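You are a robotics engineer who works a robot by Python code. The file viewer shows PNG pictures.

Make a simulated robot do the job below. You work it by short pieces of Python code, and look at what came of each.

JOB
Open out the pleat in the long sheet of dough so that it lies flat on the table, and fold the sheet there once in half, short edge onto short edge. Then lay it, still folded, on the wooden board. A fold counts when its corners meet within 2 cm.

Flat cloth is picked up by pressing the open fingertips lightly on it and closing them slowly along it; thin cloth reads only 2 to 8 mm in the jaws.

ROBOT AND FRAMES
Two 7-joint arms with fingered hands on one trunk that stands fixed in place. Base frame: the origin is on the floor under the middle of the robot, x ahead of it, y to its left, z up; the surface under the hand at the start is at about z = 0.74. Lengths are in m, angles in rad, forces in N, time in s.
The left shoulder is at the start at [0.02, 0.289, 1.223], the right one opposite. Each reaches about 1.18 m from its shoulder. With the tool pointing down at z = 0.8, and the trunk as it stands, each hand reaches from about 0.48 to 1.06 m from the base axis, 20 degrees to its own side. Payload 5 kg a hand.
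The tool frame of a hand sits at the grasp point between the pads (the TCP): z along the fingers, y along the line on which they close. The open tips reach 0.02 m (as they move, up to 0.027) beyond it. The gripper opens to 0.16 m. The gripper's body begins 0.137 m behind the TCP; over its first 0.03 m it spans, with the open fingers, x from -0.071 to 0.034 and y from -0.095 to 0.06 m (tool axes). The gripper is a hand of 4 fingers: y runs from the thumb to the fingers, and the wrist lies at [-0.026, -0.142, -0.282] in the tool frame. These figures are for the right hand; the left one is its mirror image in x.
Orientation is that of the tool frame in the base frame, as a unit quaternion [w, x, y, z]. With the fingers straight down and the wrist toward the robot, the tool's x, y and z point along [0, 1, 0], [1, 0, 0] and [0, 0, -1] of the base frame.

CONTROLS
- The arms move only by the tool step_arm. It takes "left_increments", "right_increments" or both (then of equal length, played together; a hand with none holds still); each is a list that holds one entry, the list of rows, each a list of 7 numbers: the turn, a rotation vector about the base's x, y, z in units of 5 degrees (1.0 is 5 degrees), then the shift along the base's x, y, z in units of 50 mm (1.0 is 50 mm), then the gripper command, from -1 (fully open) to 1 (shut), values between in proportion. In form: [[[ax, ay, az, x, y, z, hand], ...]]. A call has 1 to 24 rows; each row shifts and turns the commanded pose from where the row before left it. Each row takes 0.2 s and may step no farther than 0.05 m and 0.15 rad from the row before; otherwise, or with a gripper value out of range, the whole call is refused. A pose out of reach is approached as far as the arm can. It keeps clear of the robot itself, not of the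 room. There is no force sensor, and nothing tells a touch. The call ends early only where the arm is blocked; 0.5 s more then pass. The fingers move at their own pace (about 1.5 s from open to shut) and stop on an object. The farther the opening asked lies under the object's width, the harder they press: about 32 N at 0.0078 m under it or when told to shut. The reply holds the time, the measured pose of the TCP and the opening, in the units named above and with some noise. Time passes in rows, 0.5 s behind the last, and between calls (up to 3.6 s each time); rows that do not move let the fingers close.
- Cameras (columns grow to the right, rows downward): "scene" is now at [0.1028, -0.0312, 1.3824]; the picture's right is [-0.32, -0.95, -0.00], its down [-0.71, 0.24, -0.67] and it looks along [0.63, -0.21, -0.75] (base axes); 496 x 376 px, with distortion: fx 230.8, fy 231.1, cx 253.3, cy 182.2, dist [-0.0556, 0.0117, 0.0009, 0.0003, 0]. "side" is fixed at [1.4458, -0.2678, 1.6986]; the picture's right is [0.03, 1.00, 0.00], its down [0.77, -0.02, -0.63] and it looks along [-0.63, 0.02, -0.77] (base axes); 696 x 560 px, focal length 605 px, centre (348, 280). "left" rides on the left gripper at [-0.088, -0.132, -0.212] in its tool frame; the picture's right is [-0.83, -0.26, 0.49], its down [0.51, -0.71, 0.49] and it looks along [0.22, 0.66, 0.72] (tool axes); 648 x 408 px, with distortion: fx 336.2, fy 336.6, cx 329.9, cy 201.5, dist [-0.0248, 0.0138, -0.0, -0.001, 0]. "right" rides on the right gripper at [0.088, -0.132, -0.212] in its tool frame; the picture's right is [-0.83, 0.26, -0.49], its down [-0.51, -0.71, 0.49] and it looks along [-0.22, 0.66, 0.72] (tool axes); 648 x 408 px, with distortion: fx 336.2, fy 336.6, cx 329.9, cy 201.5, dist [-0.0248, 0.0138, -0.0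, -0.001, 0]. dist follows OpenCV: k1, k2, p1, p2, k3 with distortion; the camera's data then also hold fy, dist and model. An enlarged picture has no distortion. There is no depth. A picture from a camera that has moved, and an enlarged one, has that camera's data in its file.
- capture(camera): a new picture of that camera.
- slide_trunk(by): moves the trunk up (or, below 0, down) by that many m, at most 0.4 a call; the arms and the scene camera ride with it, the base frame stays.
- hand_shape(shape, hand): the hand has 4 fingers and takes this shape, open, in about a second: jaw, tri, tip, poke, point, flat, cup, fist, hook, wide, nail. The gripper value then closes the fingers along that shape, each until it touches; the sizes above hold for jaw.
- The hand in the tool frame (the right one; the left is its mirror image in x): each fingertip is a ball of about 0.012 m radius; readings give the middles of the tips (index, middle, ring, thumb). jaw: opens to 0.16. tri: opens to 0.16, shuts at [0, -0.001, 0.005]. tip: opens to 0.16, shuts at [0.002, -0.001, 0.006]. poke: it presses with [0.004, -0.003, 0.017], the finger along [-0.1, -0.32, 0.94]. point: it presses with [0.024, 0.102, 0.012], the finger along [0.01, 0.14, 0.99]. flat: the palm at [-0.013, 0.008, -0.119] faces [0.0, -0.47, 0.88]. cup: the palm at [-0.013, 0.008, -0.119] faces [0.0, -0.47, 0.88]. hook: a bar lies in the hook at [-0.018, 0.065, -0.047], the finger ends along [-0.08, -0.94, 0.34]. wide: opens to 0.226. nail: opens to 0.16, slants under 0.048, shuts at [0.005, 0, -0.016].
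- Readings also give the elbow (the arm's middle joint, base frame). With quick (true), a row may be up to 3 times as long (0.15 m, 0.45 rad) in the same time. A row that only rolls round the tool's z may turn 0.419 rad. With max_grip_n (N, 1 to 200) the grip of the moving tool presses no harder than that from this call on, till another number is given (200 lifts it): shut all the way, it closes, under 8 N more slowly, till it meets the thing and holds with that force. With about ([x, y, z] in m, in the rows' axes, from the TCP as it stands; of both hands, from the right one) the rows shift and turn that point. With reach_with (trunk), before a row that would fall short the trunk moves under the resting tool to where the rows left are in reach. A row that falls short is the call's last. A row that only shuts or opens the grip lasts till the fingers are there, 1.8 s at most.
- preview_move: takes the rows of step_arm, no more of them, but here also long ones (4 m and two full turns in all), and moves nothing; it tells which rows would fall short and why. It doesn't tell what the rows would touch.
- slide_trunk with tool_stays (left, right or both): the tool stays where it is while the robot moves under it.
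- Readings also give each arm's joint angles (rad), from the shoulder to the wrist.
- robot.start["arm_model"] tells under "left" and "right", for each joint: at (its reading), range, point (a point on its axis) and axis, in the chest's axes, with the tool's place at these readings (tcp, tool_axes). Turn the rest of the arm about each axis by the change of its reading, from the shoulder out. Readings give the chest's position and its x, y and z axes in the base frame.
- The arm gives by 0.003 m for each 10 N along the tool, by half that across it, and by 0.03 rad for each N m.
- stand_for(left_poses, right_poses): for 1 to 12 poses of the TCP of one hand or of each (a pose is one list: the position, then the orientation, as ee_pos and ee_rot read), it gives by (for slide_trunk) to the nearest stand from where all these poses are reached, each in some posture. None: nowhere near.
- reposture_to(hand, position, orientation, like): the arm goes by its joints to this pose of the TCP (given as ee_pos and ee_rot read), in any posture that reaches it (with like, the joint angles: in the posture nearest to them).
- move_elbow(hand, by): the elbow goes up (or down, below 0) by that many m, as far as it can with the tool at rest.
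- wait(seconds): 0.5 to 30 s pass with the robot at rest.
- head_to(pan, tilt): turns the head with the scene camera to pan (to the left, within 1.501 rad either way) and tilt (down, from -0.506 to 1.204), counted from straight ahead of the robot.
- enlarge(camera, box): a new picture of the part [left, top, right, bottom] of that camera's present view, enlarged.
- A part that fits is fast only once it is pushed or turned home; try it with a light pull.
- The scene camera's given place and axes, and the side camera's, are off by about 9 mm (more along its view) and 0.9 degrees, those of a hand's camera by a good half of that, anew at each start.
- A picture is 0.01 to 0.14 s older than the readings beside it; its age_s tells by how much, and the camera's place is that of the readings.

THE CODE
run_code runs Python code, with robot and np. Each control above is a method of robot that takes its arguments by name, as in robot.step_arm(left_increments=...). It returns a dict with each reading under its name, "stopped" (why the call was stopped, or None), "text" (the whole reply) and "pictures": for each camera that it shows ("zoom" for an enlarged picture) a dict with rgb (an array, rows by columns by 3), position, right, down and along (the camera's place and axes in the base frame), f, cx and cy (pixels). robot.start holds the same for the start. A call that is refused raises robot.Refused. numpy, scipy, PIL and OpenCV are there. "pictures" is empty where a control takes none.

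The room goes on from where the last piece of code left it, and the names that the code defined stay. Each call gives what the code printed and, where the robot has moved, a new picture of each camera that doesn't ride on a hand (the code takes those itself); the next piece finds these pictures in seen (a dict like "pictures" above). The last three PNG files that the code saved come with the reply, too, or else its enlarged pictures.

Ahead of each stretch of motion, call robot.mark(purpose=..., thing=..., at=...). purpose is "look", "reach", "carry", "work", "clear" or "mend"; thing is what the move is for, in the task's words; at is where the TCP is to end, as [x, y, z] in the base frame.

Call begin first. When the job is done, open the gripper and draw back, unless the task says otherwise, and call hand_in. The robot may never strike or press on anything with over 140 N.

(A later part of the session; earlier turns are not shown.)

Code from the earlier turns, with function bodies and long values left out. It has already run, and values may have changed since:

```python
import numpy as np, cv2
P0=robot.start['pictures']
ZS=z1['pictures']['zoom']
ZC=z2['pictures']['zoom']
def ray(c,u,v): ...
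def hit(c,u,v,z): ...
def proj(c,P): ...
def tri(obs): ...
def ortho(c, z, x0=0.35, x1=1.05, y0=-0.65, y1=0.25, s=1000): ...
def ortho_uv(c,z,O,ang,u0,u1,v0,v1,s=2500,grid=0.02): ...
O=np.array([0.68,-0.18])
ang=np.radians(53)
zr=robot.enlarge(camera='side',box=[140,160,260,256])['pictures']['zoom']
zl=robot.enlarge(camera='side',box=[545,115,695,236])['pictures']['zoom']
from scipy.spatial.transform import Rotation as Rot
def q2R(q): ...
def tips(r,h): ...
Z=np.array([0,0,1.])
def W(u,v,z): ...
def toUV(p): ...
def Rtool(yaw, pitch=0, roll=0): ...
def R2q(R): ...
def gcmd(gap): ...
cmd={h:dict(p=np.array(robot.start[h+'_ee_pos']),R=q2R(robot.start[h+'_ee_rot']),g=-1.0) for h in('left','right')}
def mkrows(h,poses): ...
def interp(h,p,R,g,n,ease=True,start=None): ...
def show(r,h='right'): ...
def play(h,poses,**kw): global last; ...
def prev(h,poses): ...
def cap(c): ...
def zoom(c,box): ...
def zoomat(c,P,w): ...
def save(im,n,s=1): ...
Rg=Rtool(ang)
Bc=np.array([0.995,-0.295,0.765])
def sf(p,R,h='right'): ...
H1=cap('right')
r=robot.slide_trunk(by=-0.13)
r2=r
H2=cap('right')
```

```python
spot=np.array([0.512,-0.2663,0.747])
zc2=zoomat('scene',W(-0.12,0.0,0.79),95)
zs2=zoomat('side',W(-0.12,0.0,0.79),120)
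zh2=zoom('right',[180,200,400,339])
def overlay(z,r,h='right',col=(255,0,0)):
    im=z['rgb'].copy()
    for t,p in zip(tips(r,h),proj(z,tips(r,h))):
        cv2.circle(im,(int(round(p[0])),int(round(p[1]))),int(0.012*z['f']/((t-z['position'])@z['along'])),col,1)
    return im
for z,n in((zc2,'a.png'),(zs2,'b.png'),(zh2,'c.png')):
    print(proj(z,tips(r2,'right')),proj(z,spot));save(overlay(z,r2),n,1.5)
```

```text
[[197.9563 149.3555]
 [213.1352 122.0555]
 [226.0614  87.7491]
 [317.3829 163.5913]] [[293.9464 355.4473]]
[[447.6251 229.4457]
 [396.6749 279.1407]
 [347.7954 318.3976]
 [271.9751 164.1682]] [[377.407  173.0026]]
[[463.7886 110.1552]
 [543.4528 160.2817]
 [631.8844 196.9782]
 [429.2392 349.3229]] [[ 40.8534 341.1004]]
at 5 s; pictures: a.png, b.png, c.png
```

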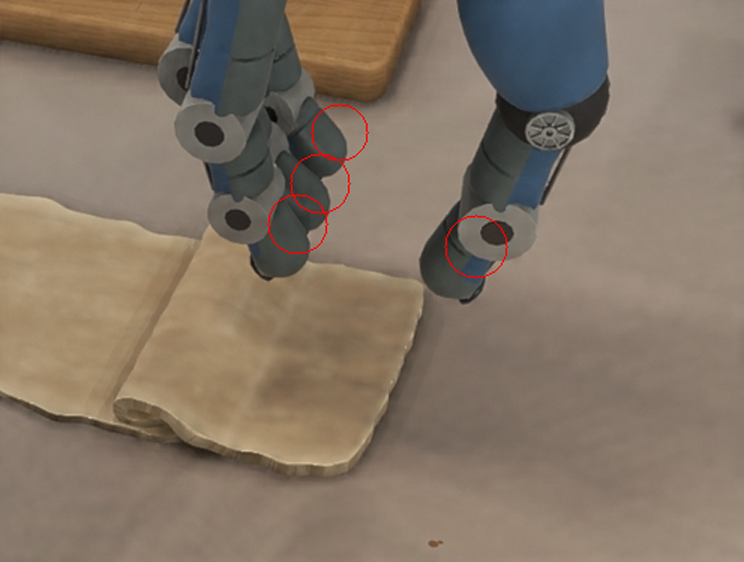

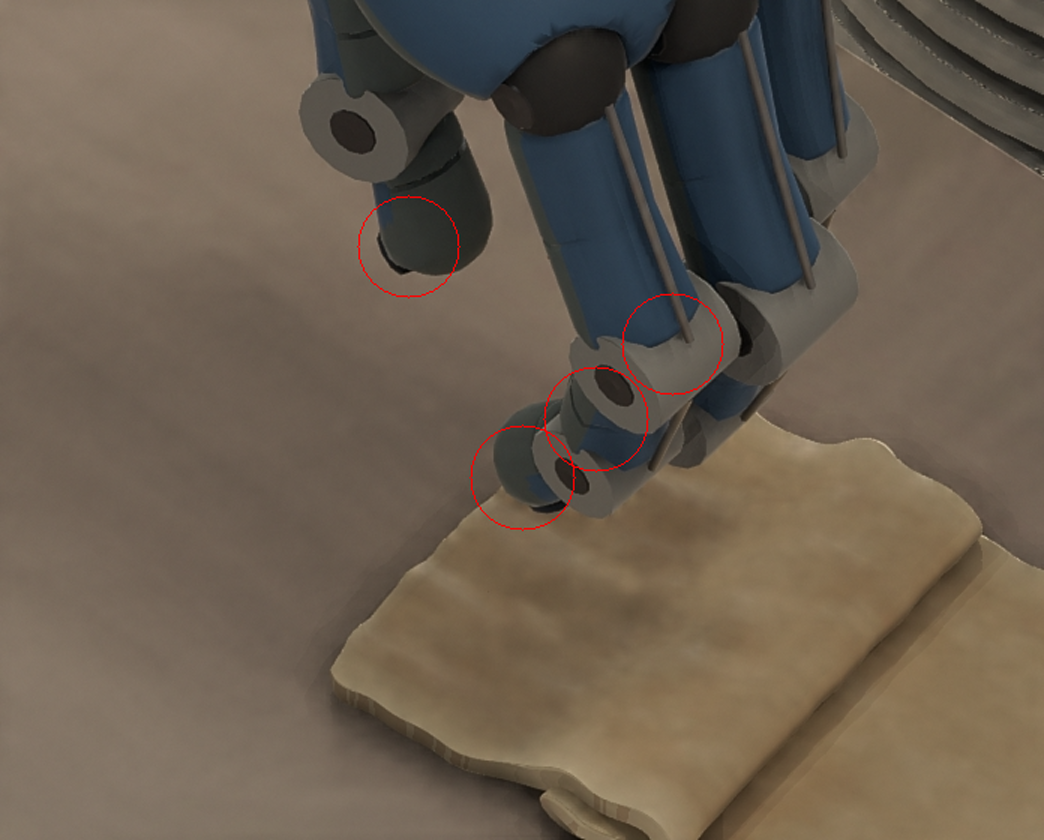

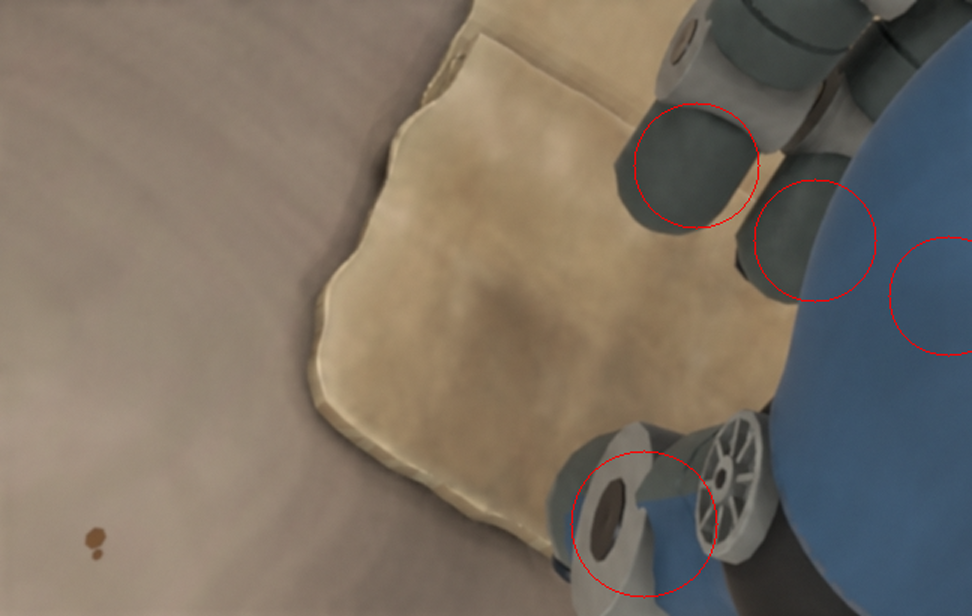

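```python
from scipy.optimize import least_squares
names=['side','scene','right','left']
def corr(c,x):
    M=np.stack([c['right'],c['down'],c['along']],1);c2=dict(c)
    c2['position']=np.array(c['position'])+M@x[:3];M2=M@Rot.from_rotvec(x[3:]).as_matrix()
    c2['right'],c2['down'],c2['along']=M2.T;return c2
def d15(u,v): return ((u+0.5)/1.5-0.5,(v+0.5)/1.5-0.5)
T2=tips(r2,'right');T0r=tips(robot.start,'right');T0l=tips(robot.start,'left')
# (camera, picture, point, pixel, sigma px)
obs=[('scene',zc2,T2[0],d15(282,251),2.5),('scene',zc2,T2[1],d15(302,203),2.5),('scene',zc2,T2[2],d15(320,151),2.5),('scene',zc2,T2[3],d15(450,270),2.5),
('scene',zc2,'spot',d15(434,544),1),('scene',zc2,'c1',d15(422,283),2),
('side',zs2,T2[3],d15(433,224),4),('side',zs2,T2[2],d15(545,455),4),('side',zs2,'c1',d15(332,670),2),
('right',zh2,T2[0],d15(677,174),5),('right',zh2,T2[1],d15(797,243),5),('right',zh2,'spot',d15(96,540),2),
('right',H1,'spot',d15(263,518),0.7),('right',H1,'c1',d15(447,543),1.5),('right',H1,'tc',d15(496,103),1),
('right',H2,'spot',d15(302,484),0.7),('right',H2,'tc',d15(538,37),1),
('side',ZS,'spot',(166,32),1.5),('side',ZS,'c1',(56,234),2),('scene',ZC,'spot',(422,326),1),('scene',ZC,'c1',(417,165),2),
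('right',P0['right'],'c1',(133,316),1.5),('side',P0['side'],'tc',(643,381),1),('left',P0['left'],'tc',(309,262),1),('scene',P0['scene'],'tc',(119,165),1.5),
('side',zr,T0r[0],(467,420),10),('side',zl,T0l[3],(86,138),5),('side',zl,T0l[0],(193,490),8),
('side',P0['side'],'b1',(288,329),1.5),('right',P0['right'],'b1',(218,237),2),('scene',P0['scene'],'b1',(276,143),1.5),
('side',P0['side'],'b2',(452,425),1.5),('right',P0['right'],'b2',(127,65),2),('left',P0['left'],'b2',(452,128),2),('scene',P0['scene'],'b2',(199,130),1.5)]
def unpack(x):
    cam={n:x[6*i:6*i+6] for i,n in enumerate(names)};y=x[24:]
    pts=dict(spot=np.array([y[2],y[3],y[0]]),tc=np.array([y[4],y[5],y[0]]),c1=np.array([y[6],y[7],y[0]+0.005]),b1=np.array([y[8],y[9],y[1]]),b2=np.array([y[10],y[11],y[1]]))
    return cam,pts
def res(x):
    cam,pts=unpack(x);o=[]
    for n,c,p,uv,s in obs:
        P=pts[p] if isinstance(p,str) else p
        o+=list((proj(corr(c,cam[n]),P)[0]-uv)/s)
    for n in names:
        k=1 if n in('side','scene') else 0.55
        o+=list(cam[n][:3]/(k*np.array([0.005,0.005,0.008])))+list(cam[n][3:]/(k*0.009))
    return np.array(o)
x0=np.r_[np.zeros(24),0.742,0.762,0.512,-0.266,0.913,0.279,0.656,-0.326,0.796,-0.365,1.0,-0.08]
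sol=least_squares(res,x0,loss='soft_l1');CAM,pts=unpack(sol.x)
print(CAM,pts);print(np.round(res(sol.x),1));cov=np.linalg.inv(sol.jac.T@sol.jac);print(np.sqrt(np.diag(cov))[24:])
def C(n,c): return corr(c,CAM[n])
zt=sol.x[24]
a=ortho_uv(C('side',ZS),zt+0.005,O,ang,-0.2,0.2,-0.09,0.09);b=ortho_uv(C('scene',ZC),zt+0.005,O,ang,-0.2,0.2,-0.09,0.09);c=ortho_uv(C('right',H1),zt+0.005,O,ang,-0.2,0.2,-0.09,0.09)
save(np.vstack([a,b,c]),'o1.png')
```

```text
{'side': array([-0.0004,  0.0012, -0.0102, -0.0035, -0.0037, -0.0033]), 'scene': array([ 0.0037, -0.0121, -0.0145, -0.009 ,  0.0037,  0.0029]), 'right': array([ 0.0027, -0.0033, -0.0128, -0.0013, -0.0036, -0.0082]), 'left': array([ 0.    , -0.0022, -0.0017,  0.0062,  0.0004,  0.0009])} {'spot': array([ 0.5147, -0.274 ,  0.7443]), 'tc': array([0.9198, 0.2771, 0.7443]), 'c1': array([ 0.6551, -0.3295,  0.7493]), 'b1': array([ 0.7995, -0.3676,  0.7621]), 'b2': array([ 1.0043, -0.0811,  0.7621])}
[-1.  -1.5 -0.3  0.3  0.   0.4  1.  -1.   0.4 -0.5  0.3  0.6  0.   0.3
  0.1  0.1  0.1  0.7  1.1 -0.1  0.3  0.4 -0.5 -0.3  0.8  1.8  0.9  0.4
 -0.6  1.1  0.  -0.7 -0.4 -0.4 -0.  -0.4 -0.2 -0.3 -0.3  0.2  0.   0.5
 -0.9 -0.4 -0.3  0.3 -0.4 -0.3 -0.3 -0.4  0.5  0.1  0.1 -0.4  0.1 -0.8
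 -1.  -0.2 -0.2 -0.5 -1.1  1.9  0.3  0.2 -0.2 -0.7  1.1 -0.3  0.4  1.1
 -0.1  0.2 -1.3 -0.4 -0.4 -0.4  0.7 -2.4 -1.8 -1.   0.4  0.3  1.  -1.2
 -2.9 -0.3 -0.7 -1.6  0.  -0.8 -0.4  1.2  0.1  0.2]
[0.0013 0.0031 0.0012 0.0008 0.0026 0.0025 0.0012 0.0009 0.0027 0.0027
 0.0028 0.0025]
at 5 s; pictures: o1.png
```

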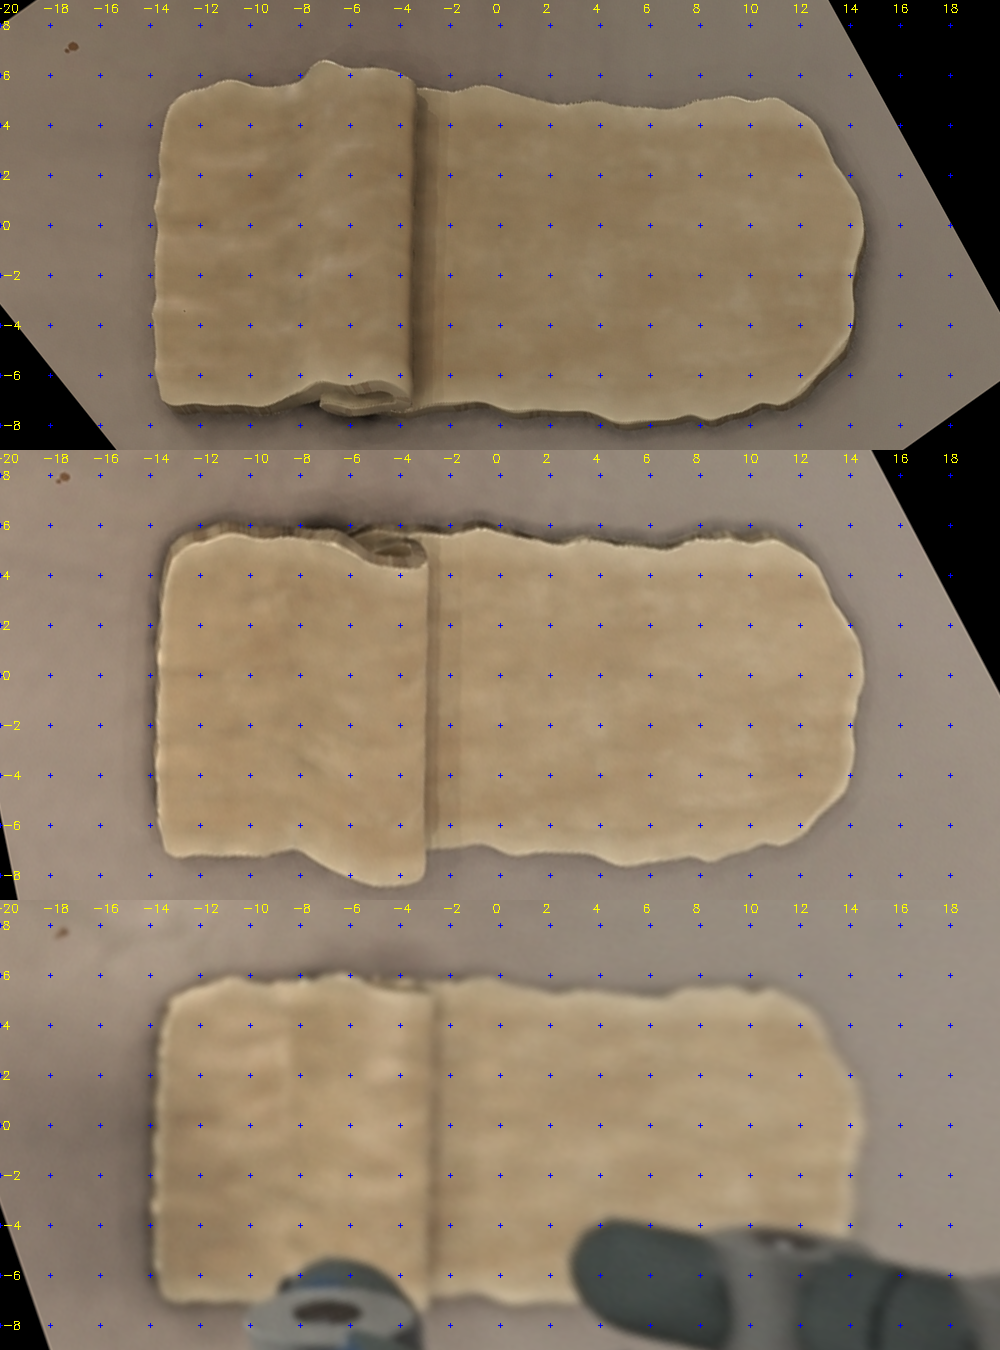

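```python
def sync(h,r):
    cmd[h]['p']=np.array(r[h+'_ee_pos']);cmd[h]['R']=q2R(r[h+'_ee_rot'])
sync('right',r2);sync('left',r2)
yaw=np.radians(52.5)
Rg=Rtool(yaw,0.05)
robot.mark(purpose='reach',thing='square end of the sheet of dough',at=list(W(-0.119,-0.005,0.762)))
poses=interp('right',W(-0.119,-0.005,0.775),Rg,gcmd(0.042),4)
poses+=interp('right',W(-0.119,-0.005,0.766),Rg,gcmd(0.042),2,start=poses[-1])
r=play('right',poses)
def look(P,w=80,r=None):
    a=zoomat('scene',P,w);b=zoomat('side',P,w*1.5);c=zoom('right',[200,170,440,321])
    save(a,'a.png',1.6);save(b,'b.png',1.1);save(c,'c.png',1.2);return a,b,c
L=look(W(-0.11,-0.005,0.76))
```

```text
t 7.2 stopped None pos uvz [-0.1191 -0.0021  0.7656] err [-0.0024  0.0016 -0.0004] rot err [-0.002  -0.0015  0.0071] gap 0.0415
 tips tool [[0.0095, 0.0342, 0.0049], [-0.019, 0.0334, 0.0054], [-0.047, 0.0338, -0.0002], [-0.0005, -0.034, 0.0049]]
 tips uvz [[-0.0847, 0.0073, 0.7624], [-0.0855, -0.0212, 0.7619], [-0.0854, -0.0492, 0.7676], [-0.1528, -0.0026, 0.759]]
at 7 s; pictures: scene, side, a.png, b.png, c.png
```

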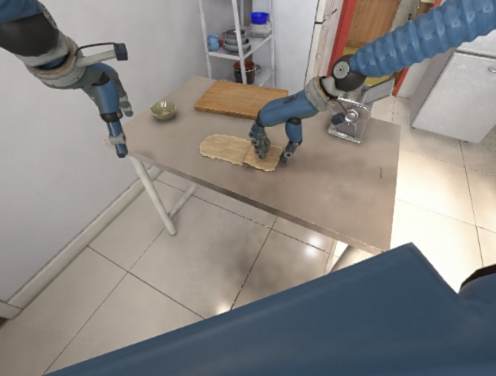

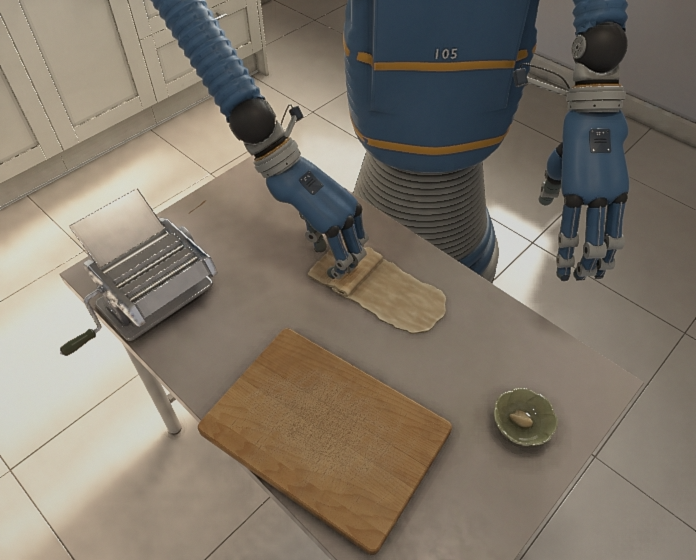

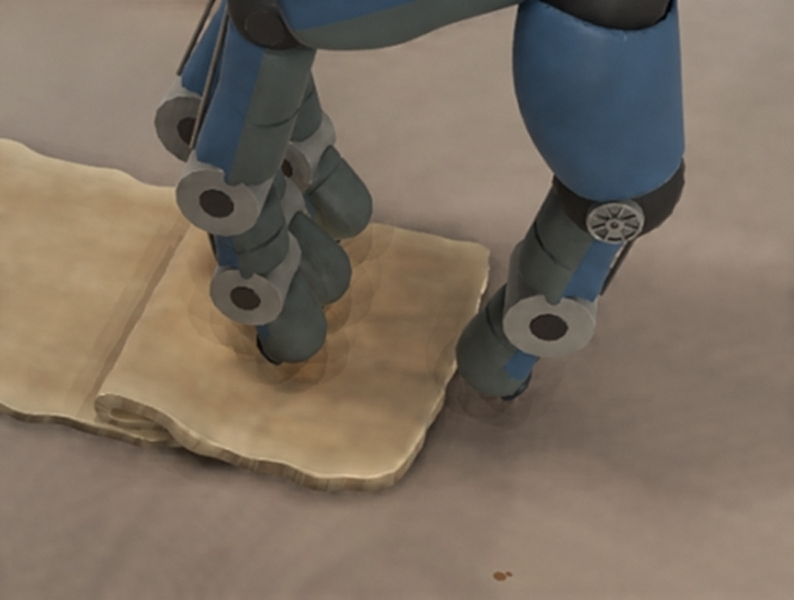

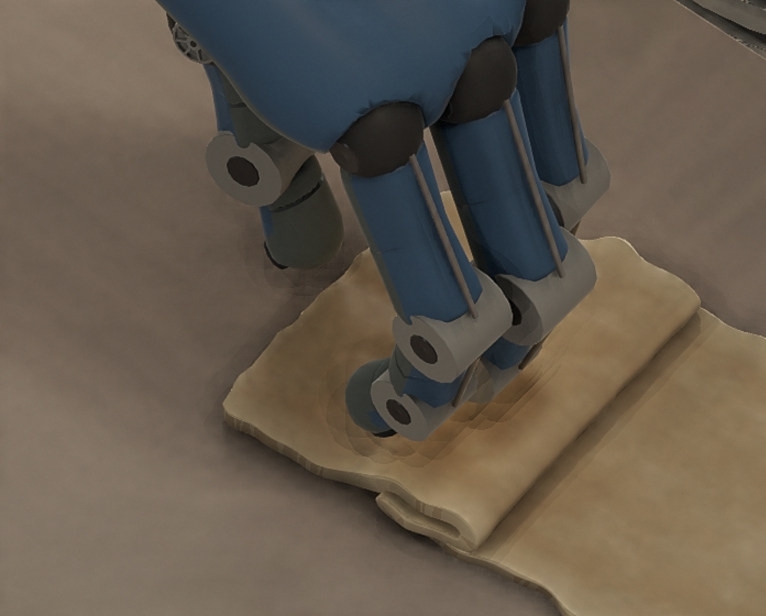

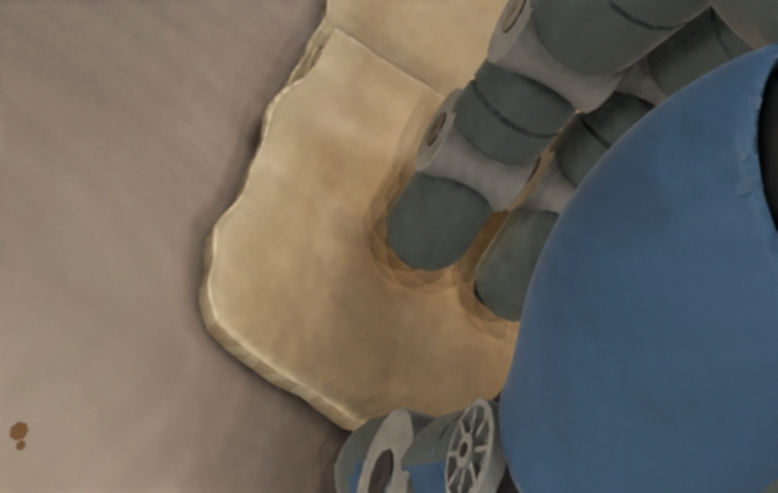

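```python
r=play('right',interp('right',W(-0.119,-0.006,0.762),Rg,gcmd(0.042),2))
L=look(W(-0.11,-0.005,0.76))
```

```text
t 8.0 stopped None pos uvz [-0.1192 -0.0039  0.7633] err [-0.0018  0.0011  0.0013] rot err [-0.0014  0.0004  0.0072] gap 0.0415
 tips tool [[0.0095, 0.0342, 0.0049], [-0.019, 0.0334, 0.0054], [-0.047, 0.0338, -0.0002], [-0.0005, -0.034, 0.0049]]
 tips uvz [[-0.0847, 0.0056, 0.7601], [-0.0856, -0.0229, 0.7595], [-0.0855, -0.0509, 0.7652], [-0.1529, -0.0043, 0.7568]]
at 8 s; pictures: scene, side, a.png, b.png, c.png
```

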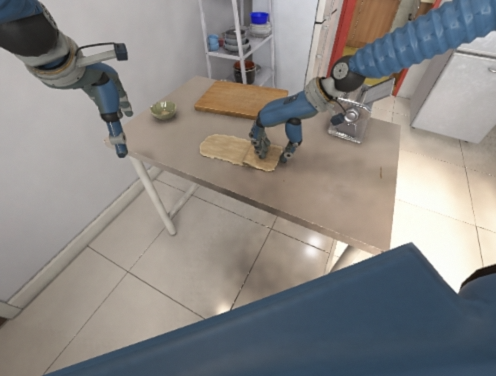

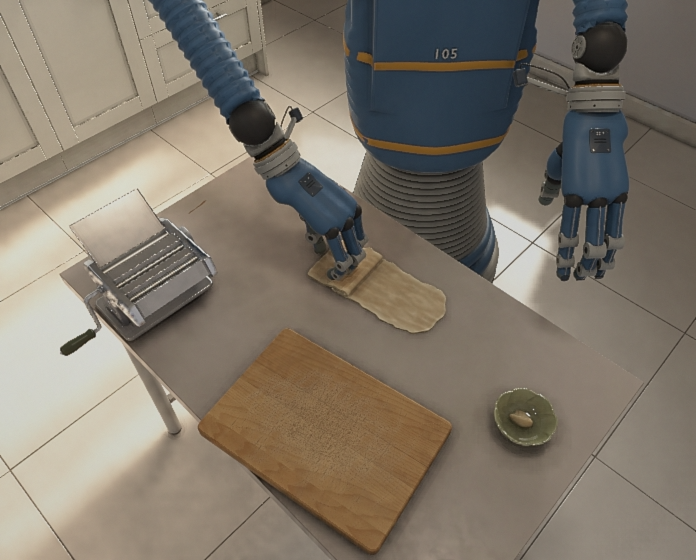

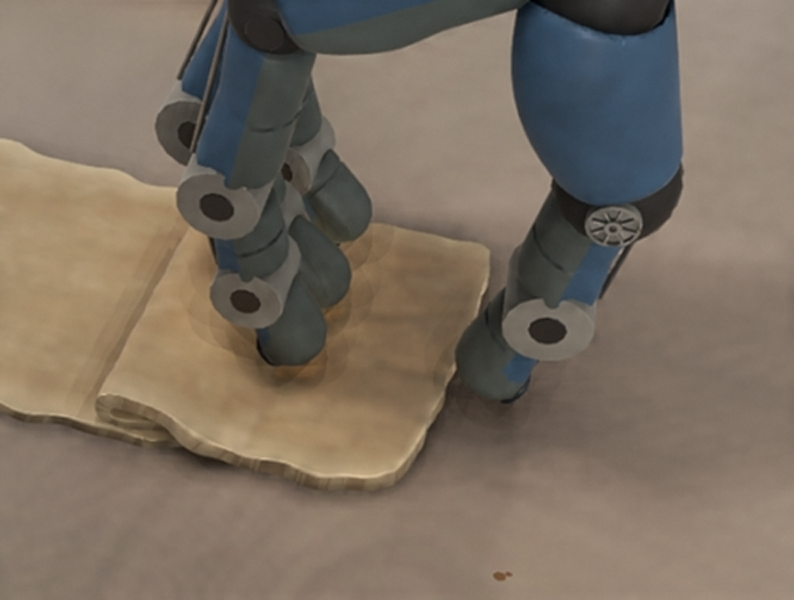

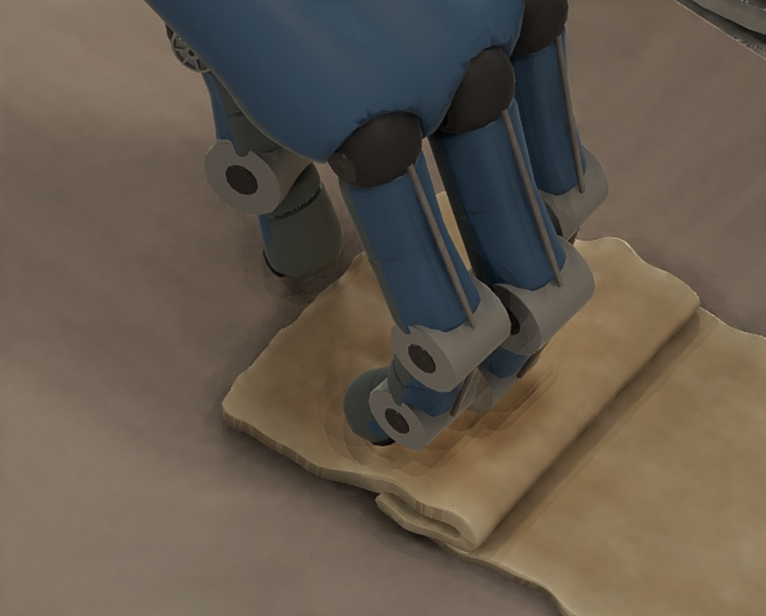

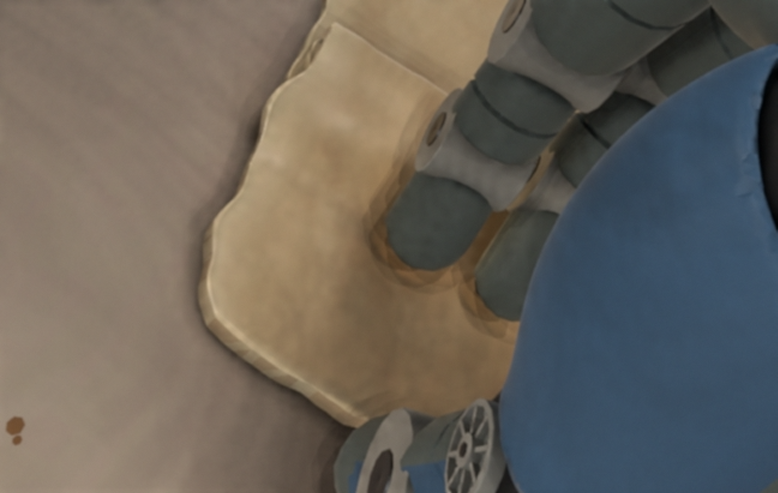

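```python
r=play('right',interp('right',W(-0.119,-0.006,0.759),Rg,gcmd(0.042),2))
L=look(W(-0.11,-0.005,0.76))
```

```text
t 8.7 stopped None pos uvz [-0.119  -0.0039  0.7629] err [-0.0017  0.0012  0.0039] rot err [-0.0033  0.001   0.0072] gap 0.0431
 tips tool [[0.0108, 0.0334, 0.0059], [-0.019, 0.0334, 0.0054], [-0.047, 0.0338, -0.0002], [0.0006, -0.0354, 0.0033]]
 tips uvz [[-0.0854, 0.0068, 0.7586], [-0.0854, -0.023, 0.7591], [-0.0853, -0.051, 0.7647], [-0.1542, -0.0033, 0.7579]]
at 9 s; pictures: scene, side, a.png, b.png, c.png
```

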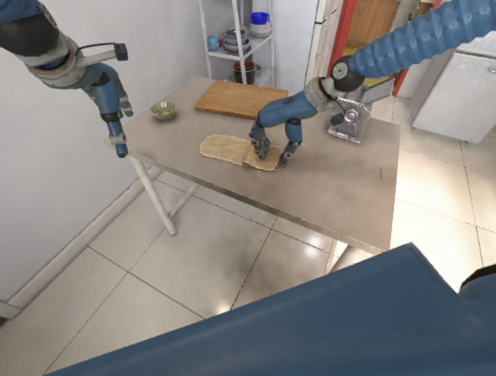

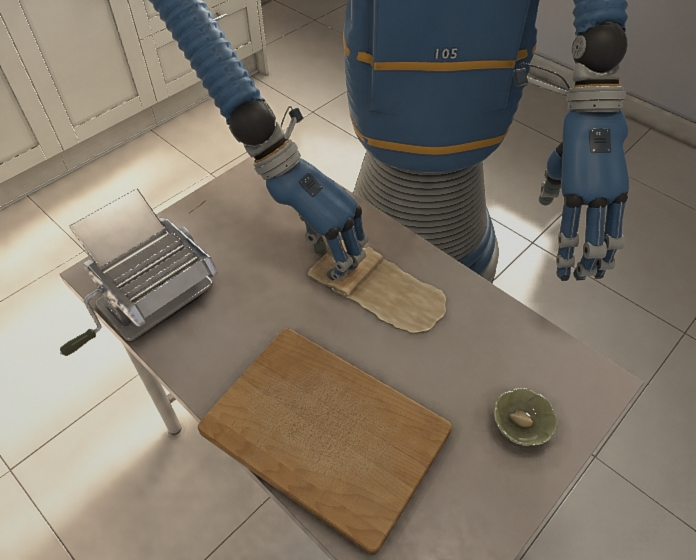

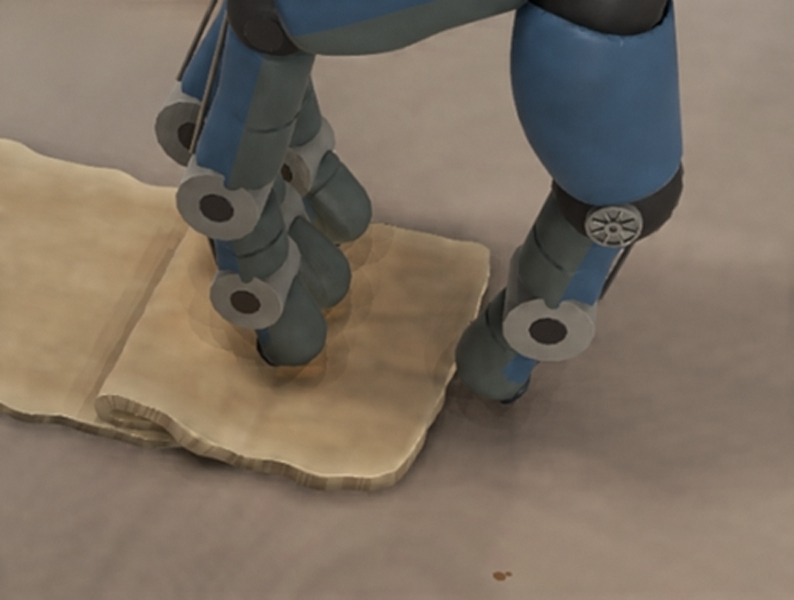

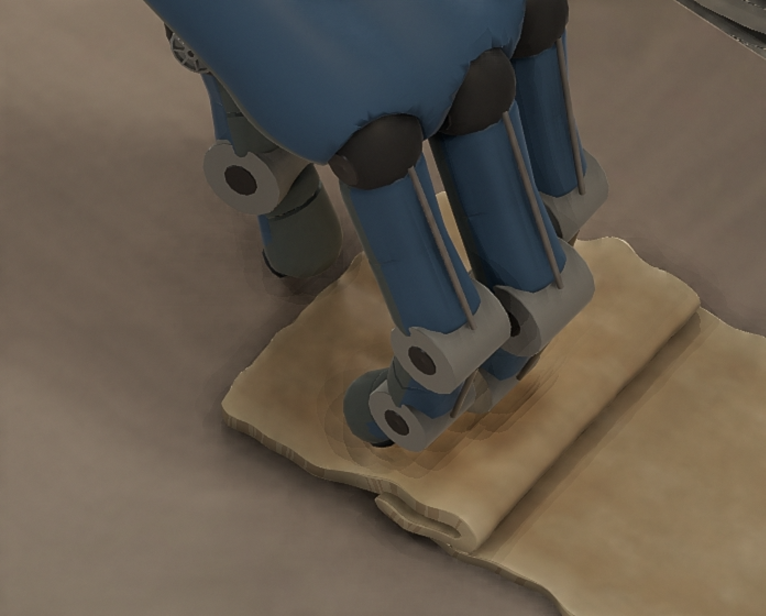

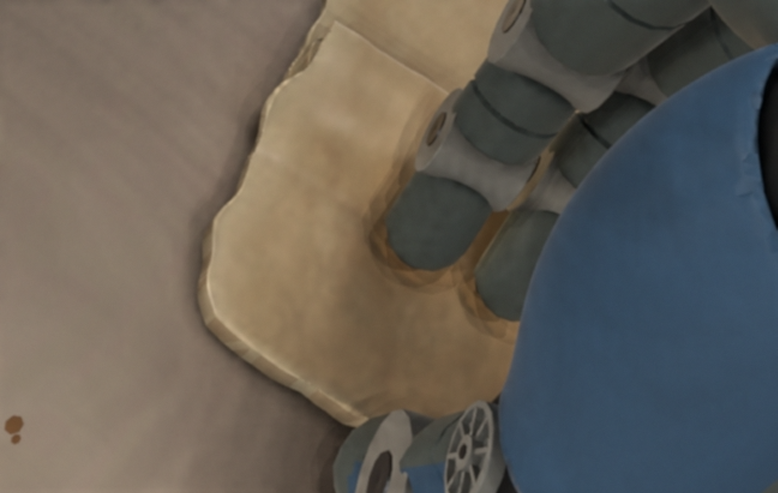

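```python
poses=interp('right',W(-0.119,-0.006,0.7605),Rg,gcmd(0.037),1)
poses+=interp('right',W(-0.121,-0.006,0.7615),Rg,1.0,8,ease=False,start=poses[-1])
r=play('right',poses,max_grip_n=12)
L=look(W(-0.11,-0.005,0.76))
```

```text
t 11.6 stopped None pos uvz [-0.1208 -0.0035  0.7609] err [-0.0019  0.0016 -0.0006] rot err [-0.0001 -0.0022  0.0072] gap 0.0196
 tips tool [[0.0111, 0.017, 0.0048], [-0.019, 0.0193, 0.005], [-0.0472, 0.0171, 0.0001], [0.0006, -0.0129, 0.0016]]
 tips uvz [[-0.1036, 0.0076, 0.757], [-0.1013, -0.0226, 0.7569], [-0.1038, -0.0507, 0.7618], [-0.1336, -0.0029, 0.7586]]
at 12 s; pictures: scene, side, a.png, b.png, c.png
```

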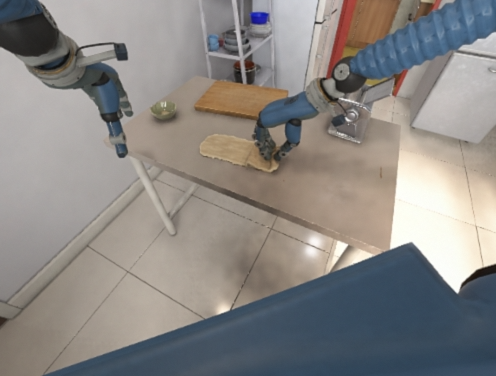

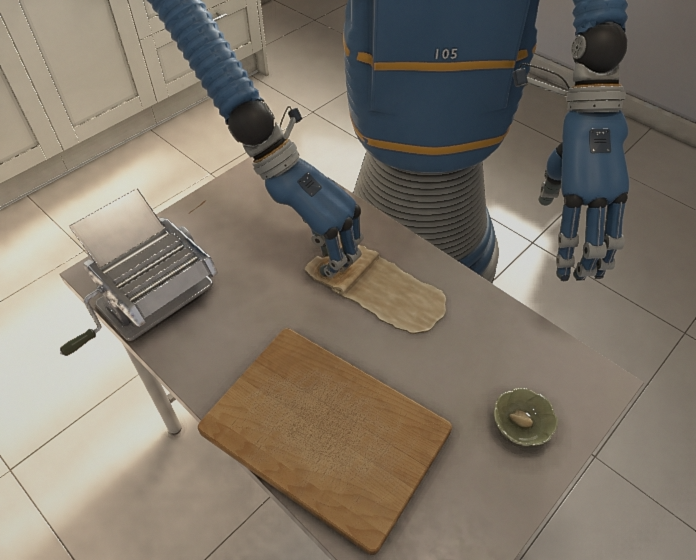

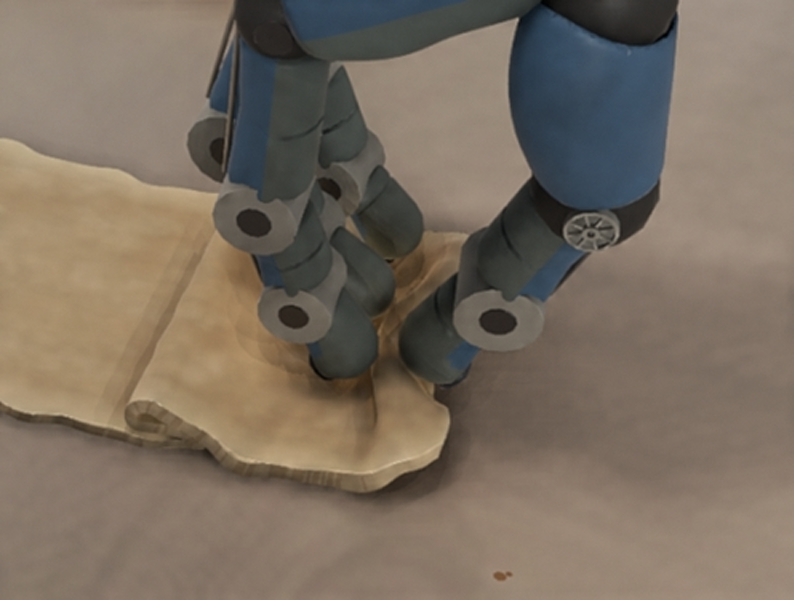

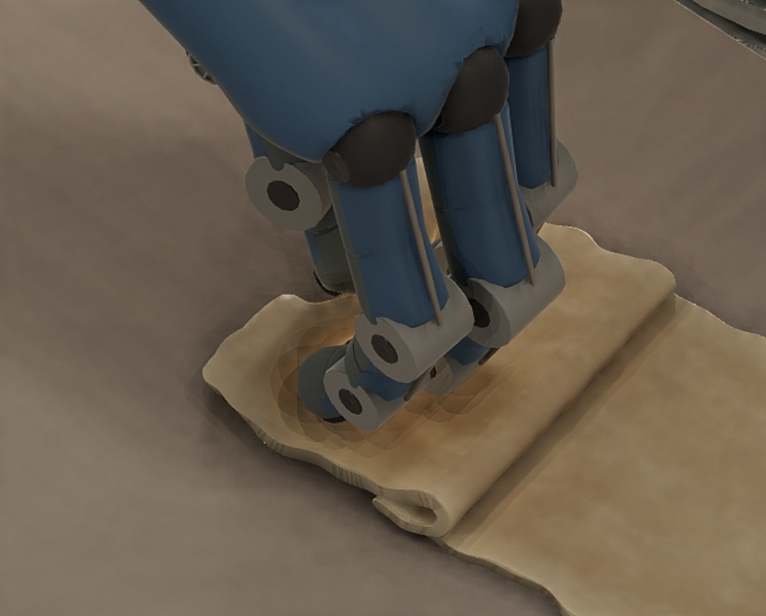

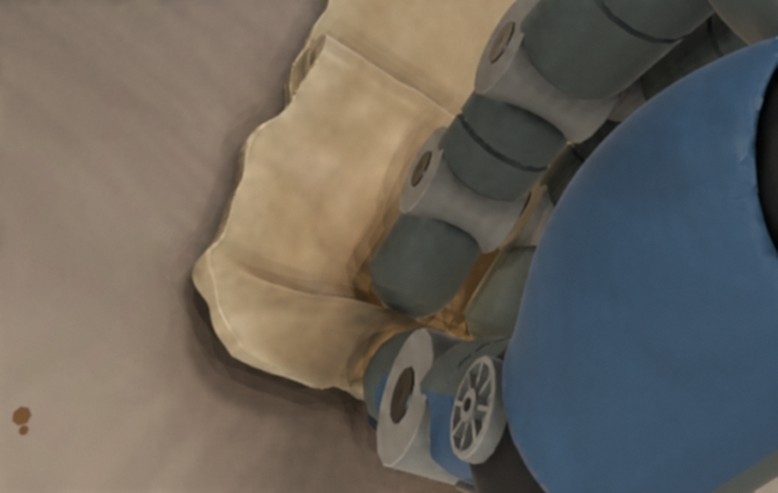

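```python
robot.mark(purpose='work',thing='pleat in the sheet of dough',at=list(W(-0.195,-0.006,0.775)))
poses=interp('right',W(-0.130,-0.006,0.787),Rg,1.0,4)
r=play('right',poses)
L=look(W(-0.12,-0.005,0.765))
```

```text
t 13.1 stopped None pos uvz [-0.1304 -0.0037  0.7856] err [-0.0021  0.001  -0.0014] rot err [ 0.0005 -0.0003  0.0072] gap 0.0014
 tips tool [[0.0107, 0.0125, 0.0056], [-0.0188, 0.014, 0.006], [-0.0471, 0.0095, 0.0], [0.0003, -0.0139, 0.0048]]
 tips uvz [[-0.1176, 0.0069, 0.7806], [-0.1162, -0.0226, 0.7803], [-0.121, -0.0509, 0.7861], [-0.1441, -0.0034, 0.7801]]
at 13 s; pictures: scene, side, a.png, b.png, c.png
```

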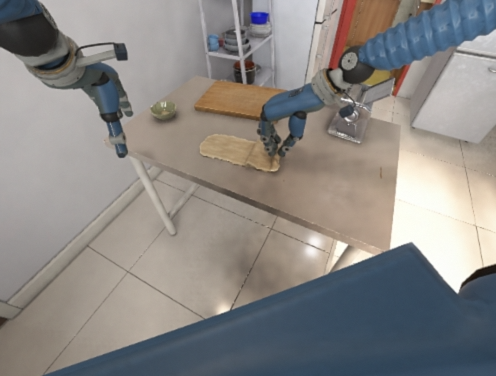

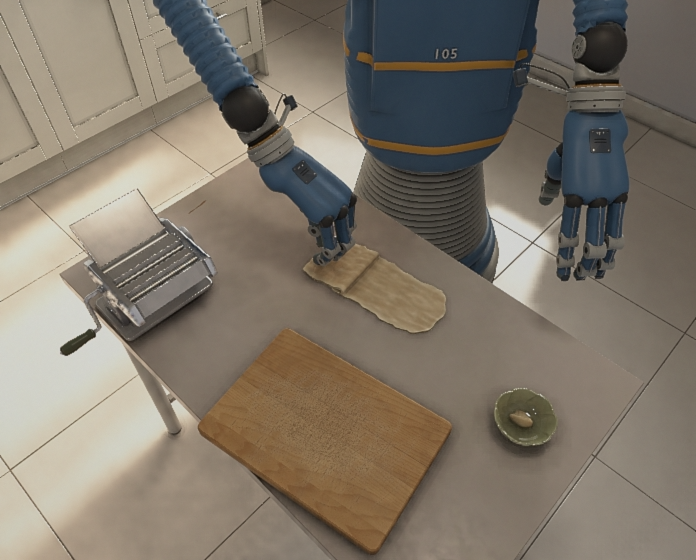

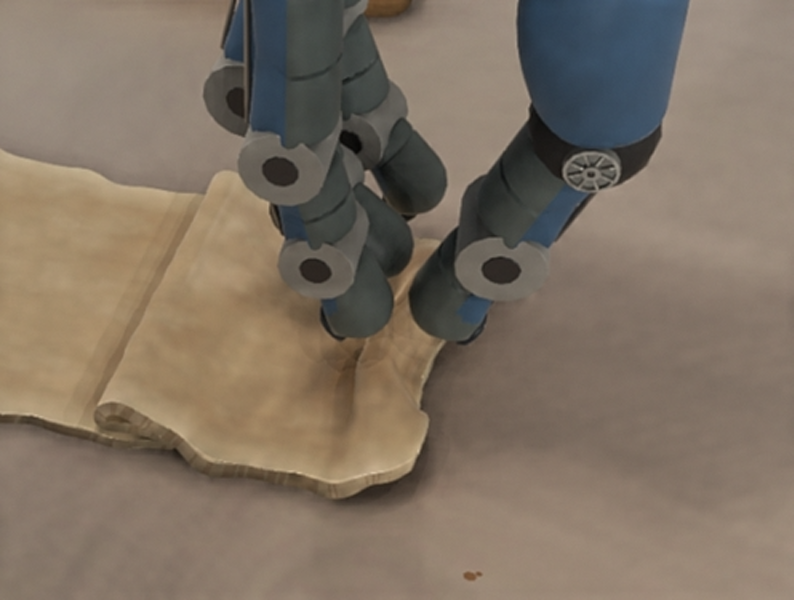

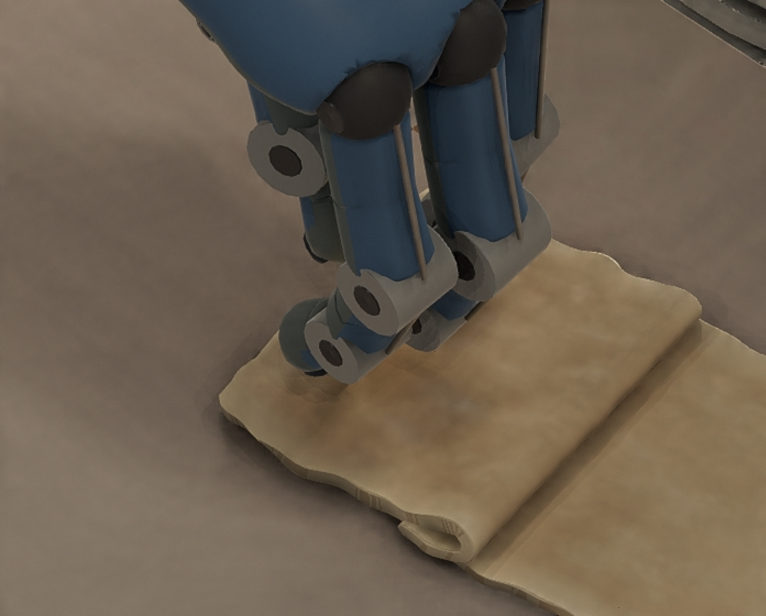

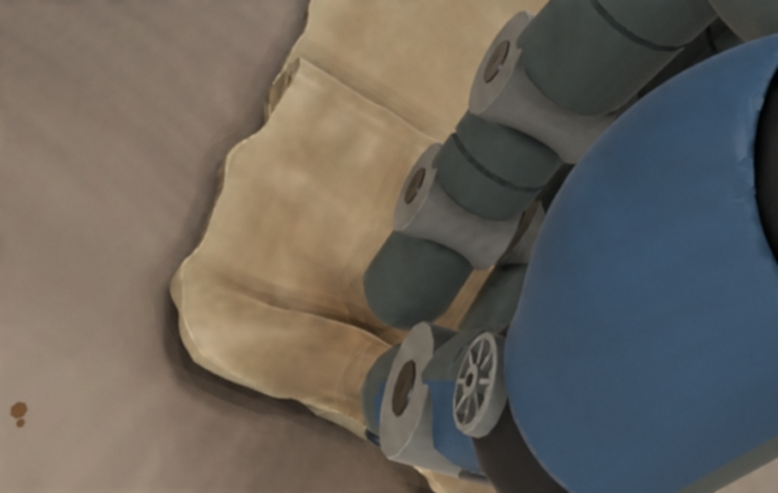

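```python
a=zoomat('scene',W(-0.11,0.0,0.755),60);save(a,'a.png',2)
b=zoom('right',[240,230,400,331]);save(b,'b.png',1.5)
s=zoomat('side',W(-0.02,0,0.75),190);c=zoomat('scene',W(-0.02,0,0.75),110)
save(np.vstack([ortho_uv(C('side',s),0.75,O,ang,-0.2,0.2,-0.09,0.09),ortho_uv(C('scene',c),0.75,O,ang,-0.2,0.2,-0.09,0.09),ortho_uv(C('right',cap('right')),0.75,O,ang,-0.2,0.2,-0.09,0.09)]),'c.png')
```

```text
at 13 s; pictures: a.png, b.png, c.png
```

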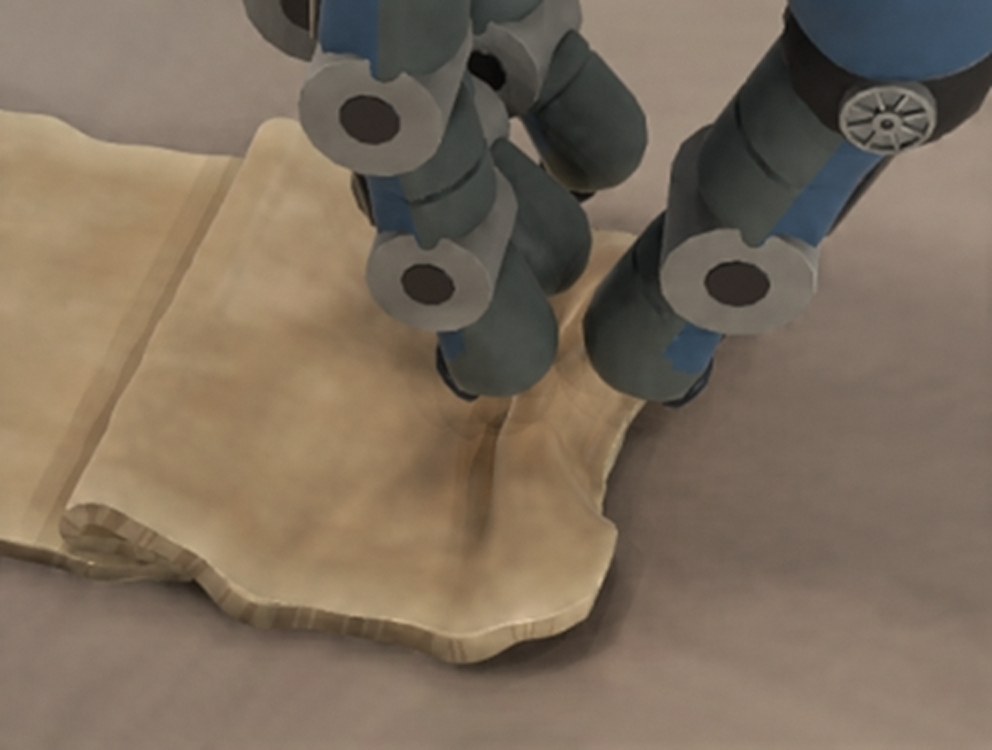

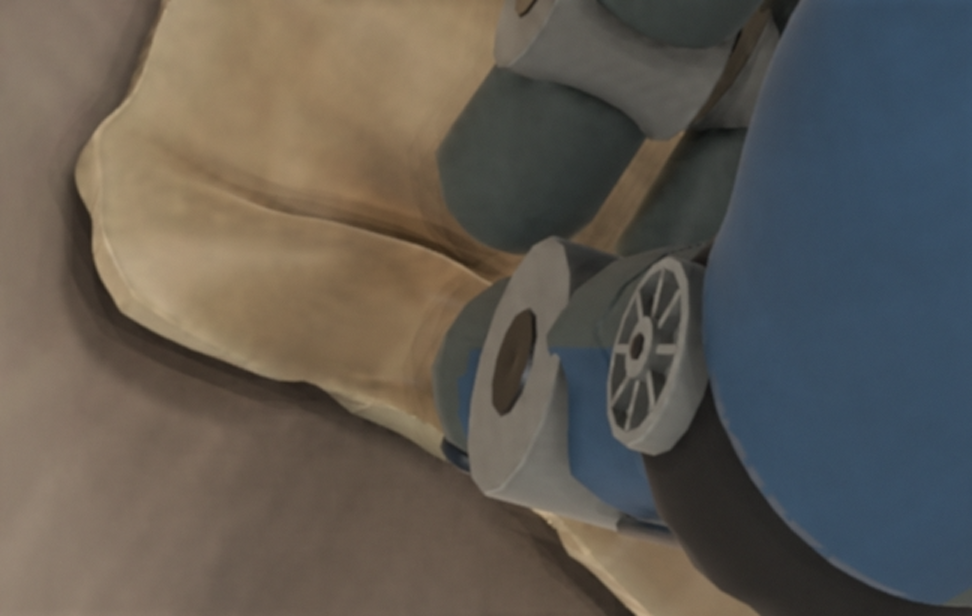

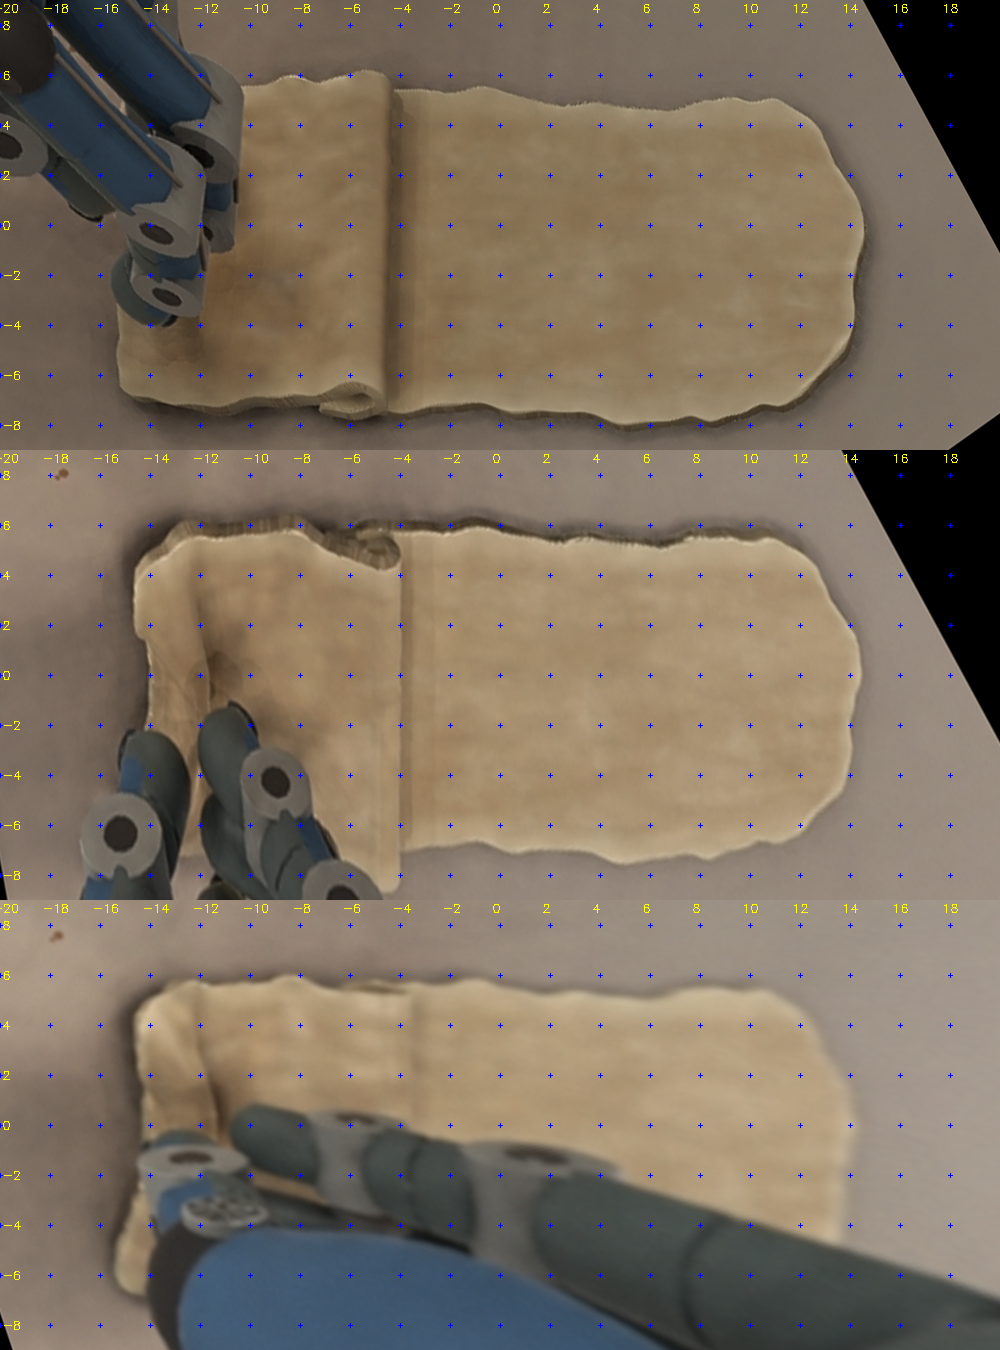

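```python
robot.mark(purpose='mend',thing='square end of the sheet of dough',at=list(W(-0.121,-0.006,0.7595)))
poses=interp('right',W(-0.121,-0.006,0.772),Rg,gcmd(0.008),2)
poses+=interp('right',W(-0.121,-0.006,0.7595),Rg,gcmd(0.008),3,start=poses[-1])
r=play('right',poses)
robot.mark(purpose='work',thing='pleat in the sheet of dough',at=list(W(-0.19,-0.006,0.7595)))
r=play('right',interp('right',W(-0.161,-0.006,0.7595),Rg,gcmd(0.018),7))
L=look(W(-0.12,-0.005,0.76),90)
```

```text
t 14.4 stopped None pos uvz [-0.1211 -0.0023  0.7632] err [-0.003   0.0021  0.0037] rot err [ 0.0005 -0.0003  0.0072] gap 0.009
 tips tool [[0.0115, 0.0157, 0.0056], [-0.0192, 0.0156, 0.0063], [-0.0482, 0.0165, 0.0001], [-0.0001, -0.0178, 0.0038]]
 tips uvz [[-0.1051, 0.0091, 0.7584], [-0.1052, -0.0216, 0.7577], [-0.1047, -0.0506, 0.7639], [-0.1387, -0.0024, 0.7585]]
t 16.4 stopped None pos uvz [-0.1593 -0.003   0.7605] err [-0.0014  0.0032  0.001 ] rot err [ 0.0005 -0.0066  0.0071] gap 0.0193
 tips tool [[0.0103, 0.0187, 0.0048], [-0.0191, 0.0204, 0.0046], [-0.0482, 0.0165, 0.0001], [0.001, -0.0162, 0.0027]]
 tips uvz [[-0.1403, 0.0073, 0.7567], [-0.1387, -0.0221, 0.7571], [-0.1429, -0.0512, 0.7615], [-0.1753, -0.002, 0.7569]]
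at 17 s; pictures: scene, side, a.png, b.png, c.png
```

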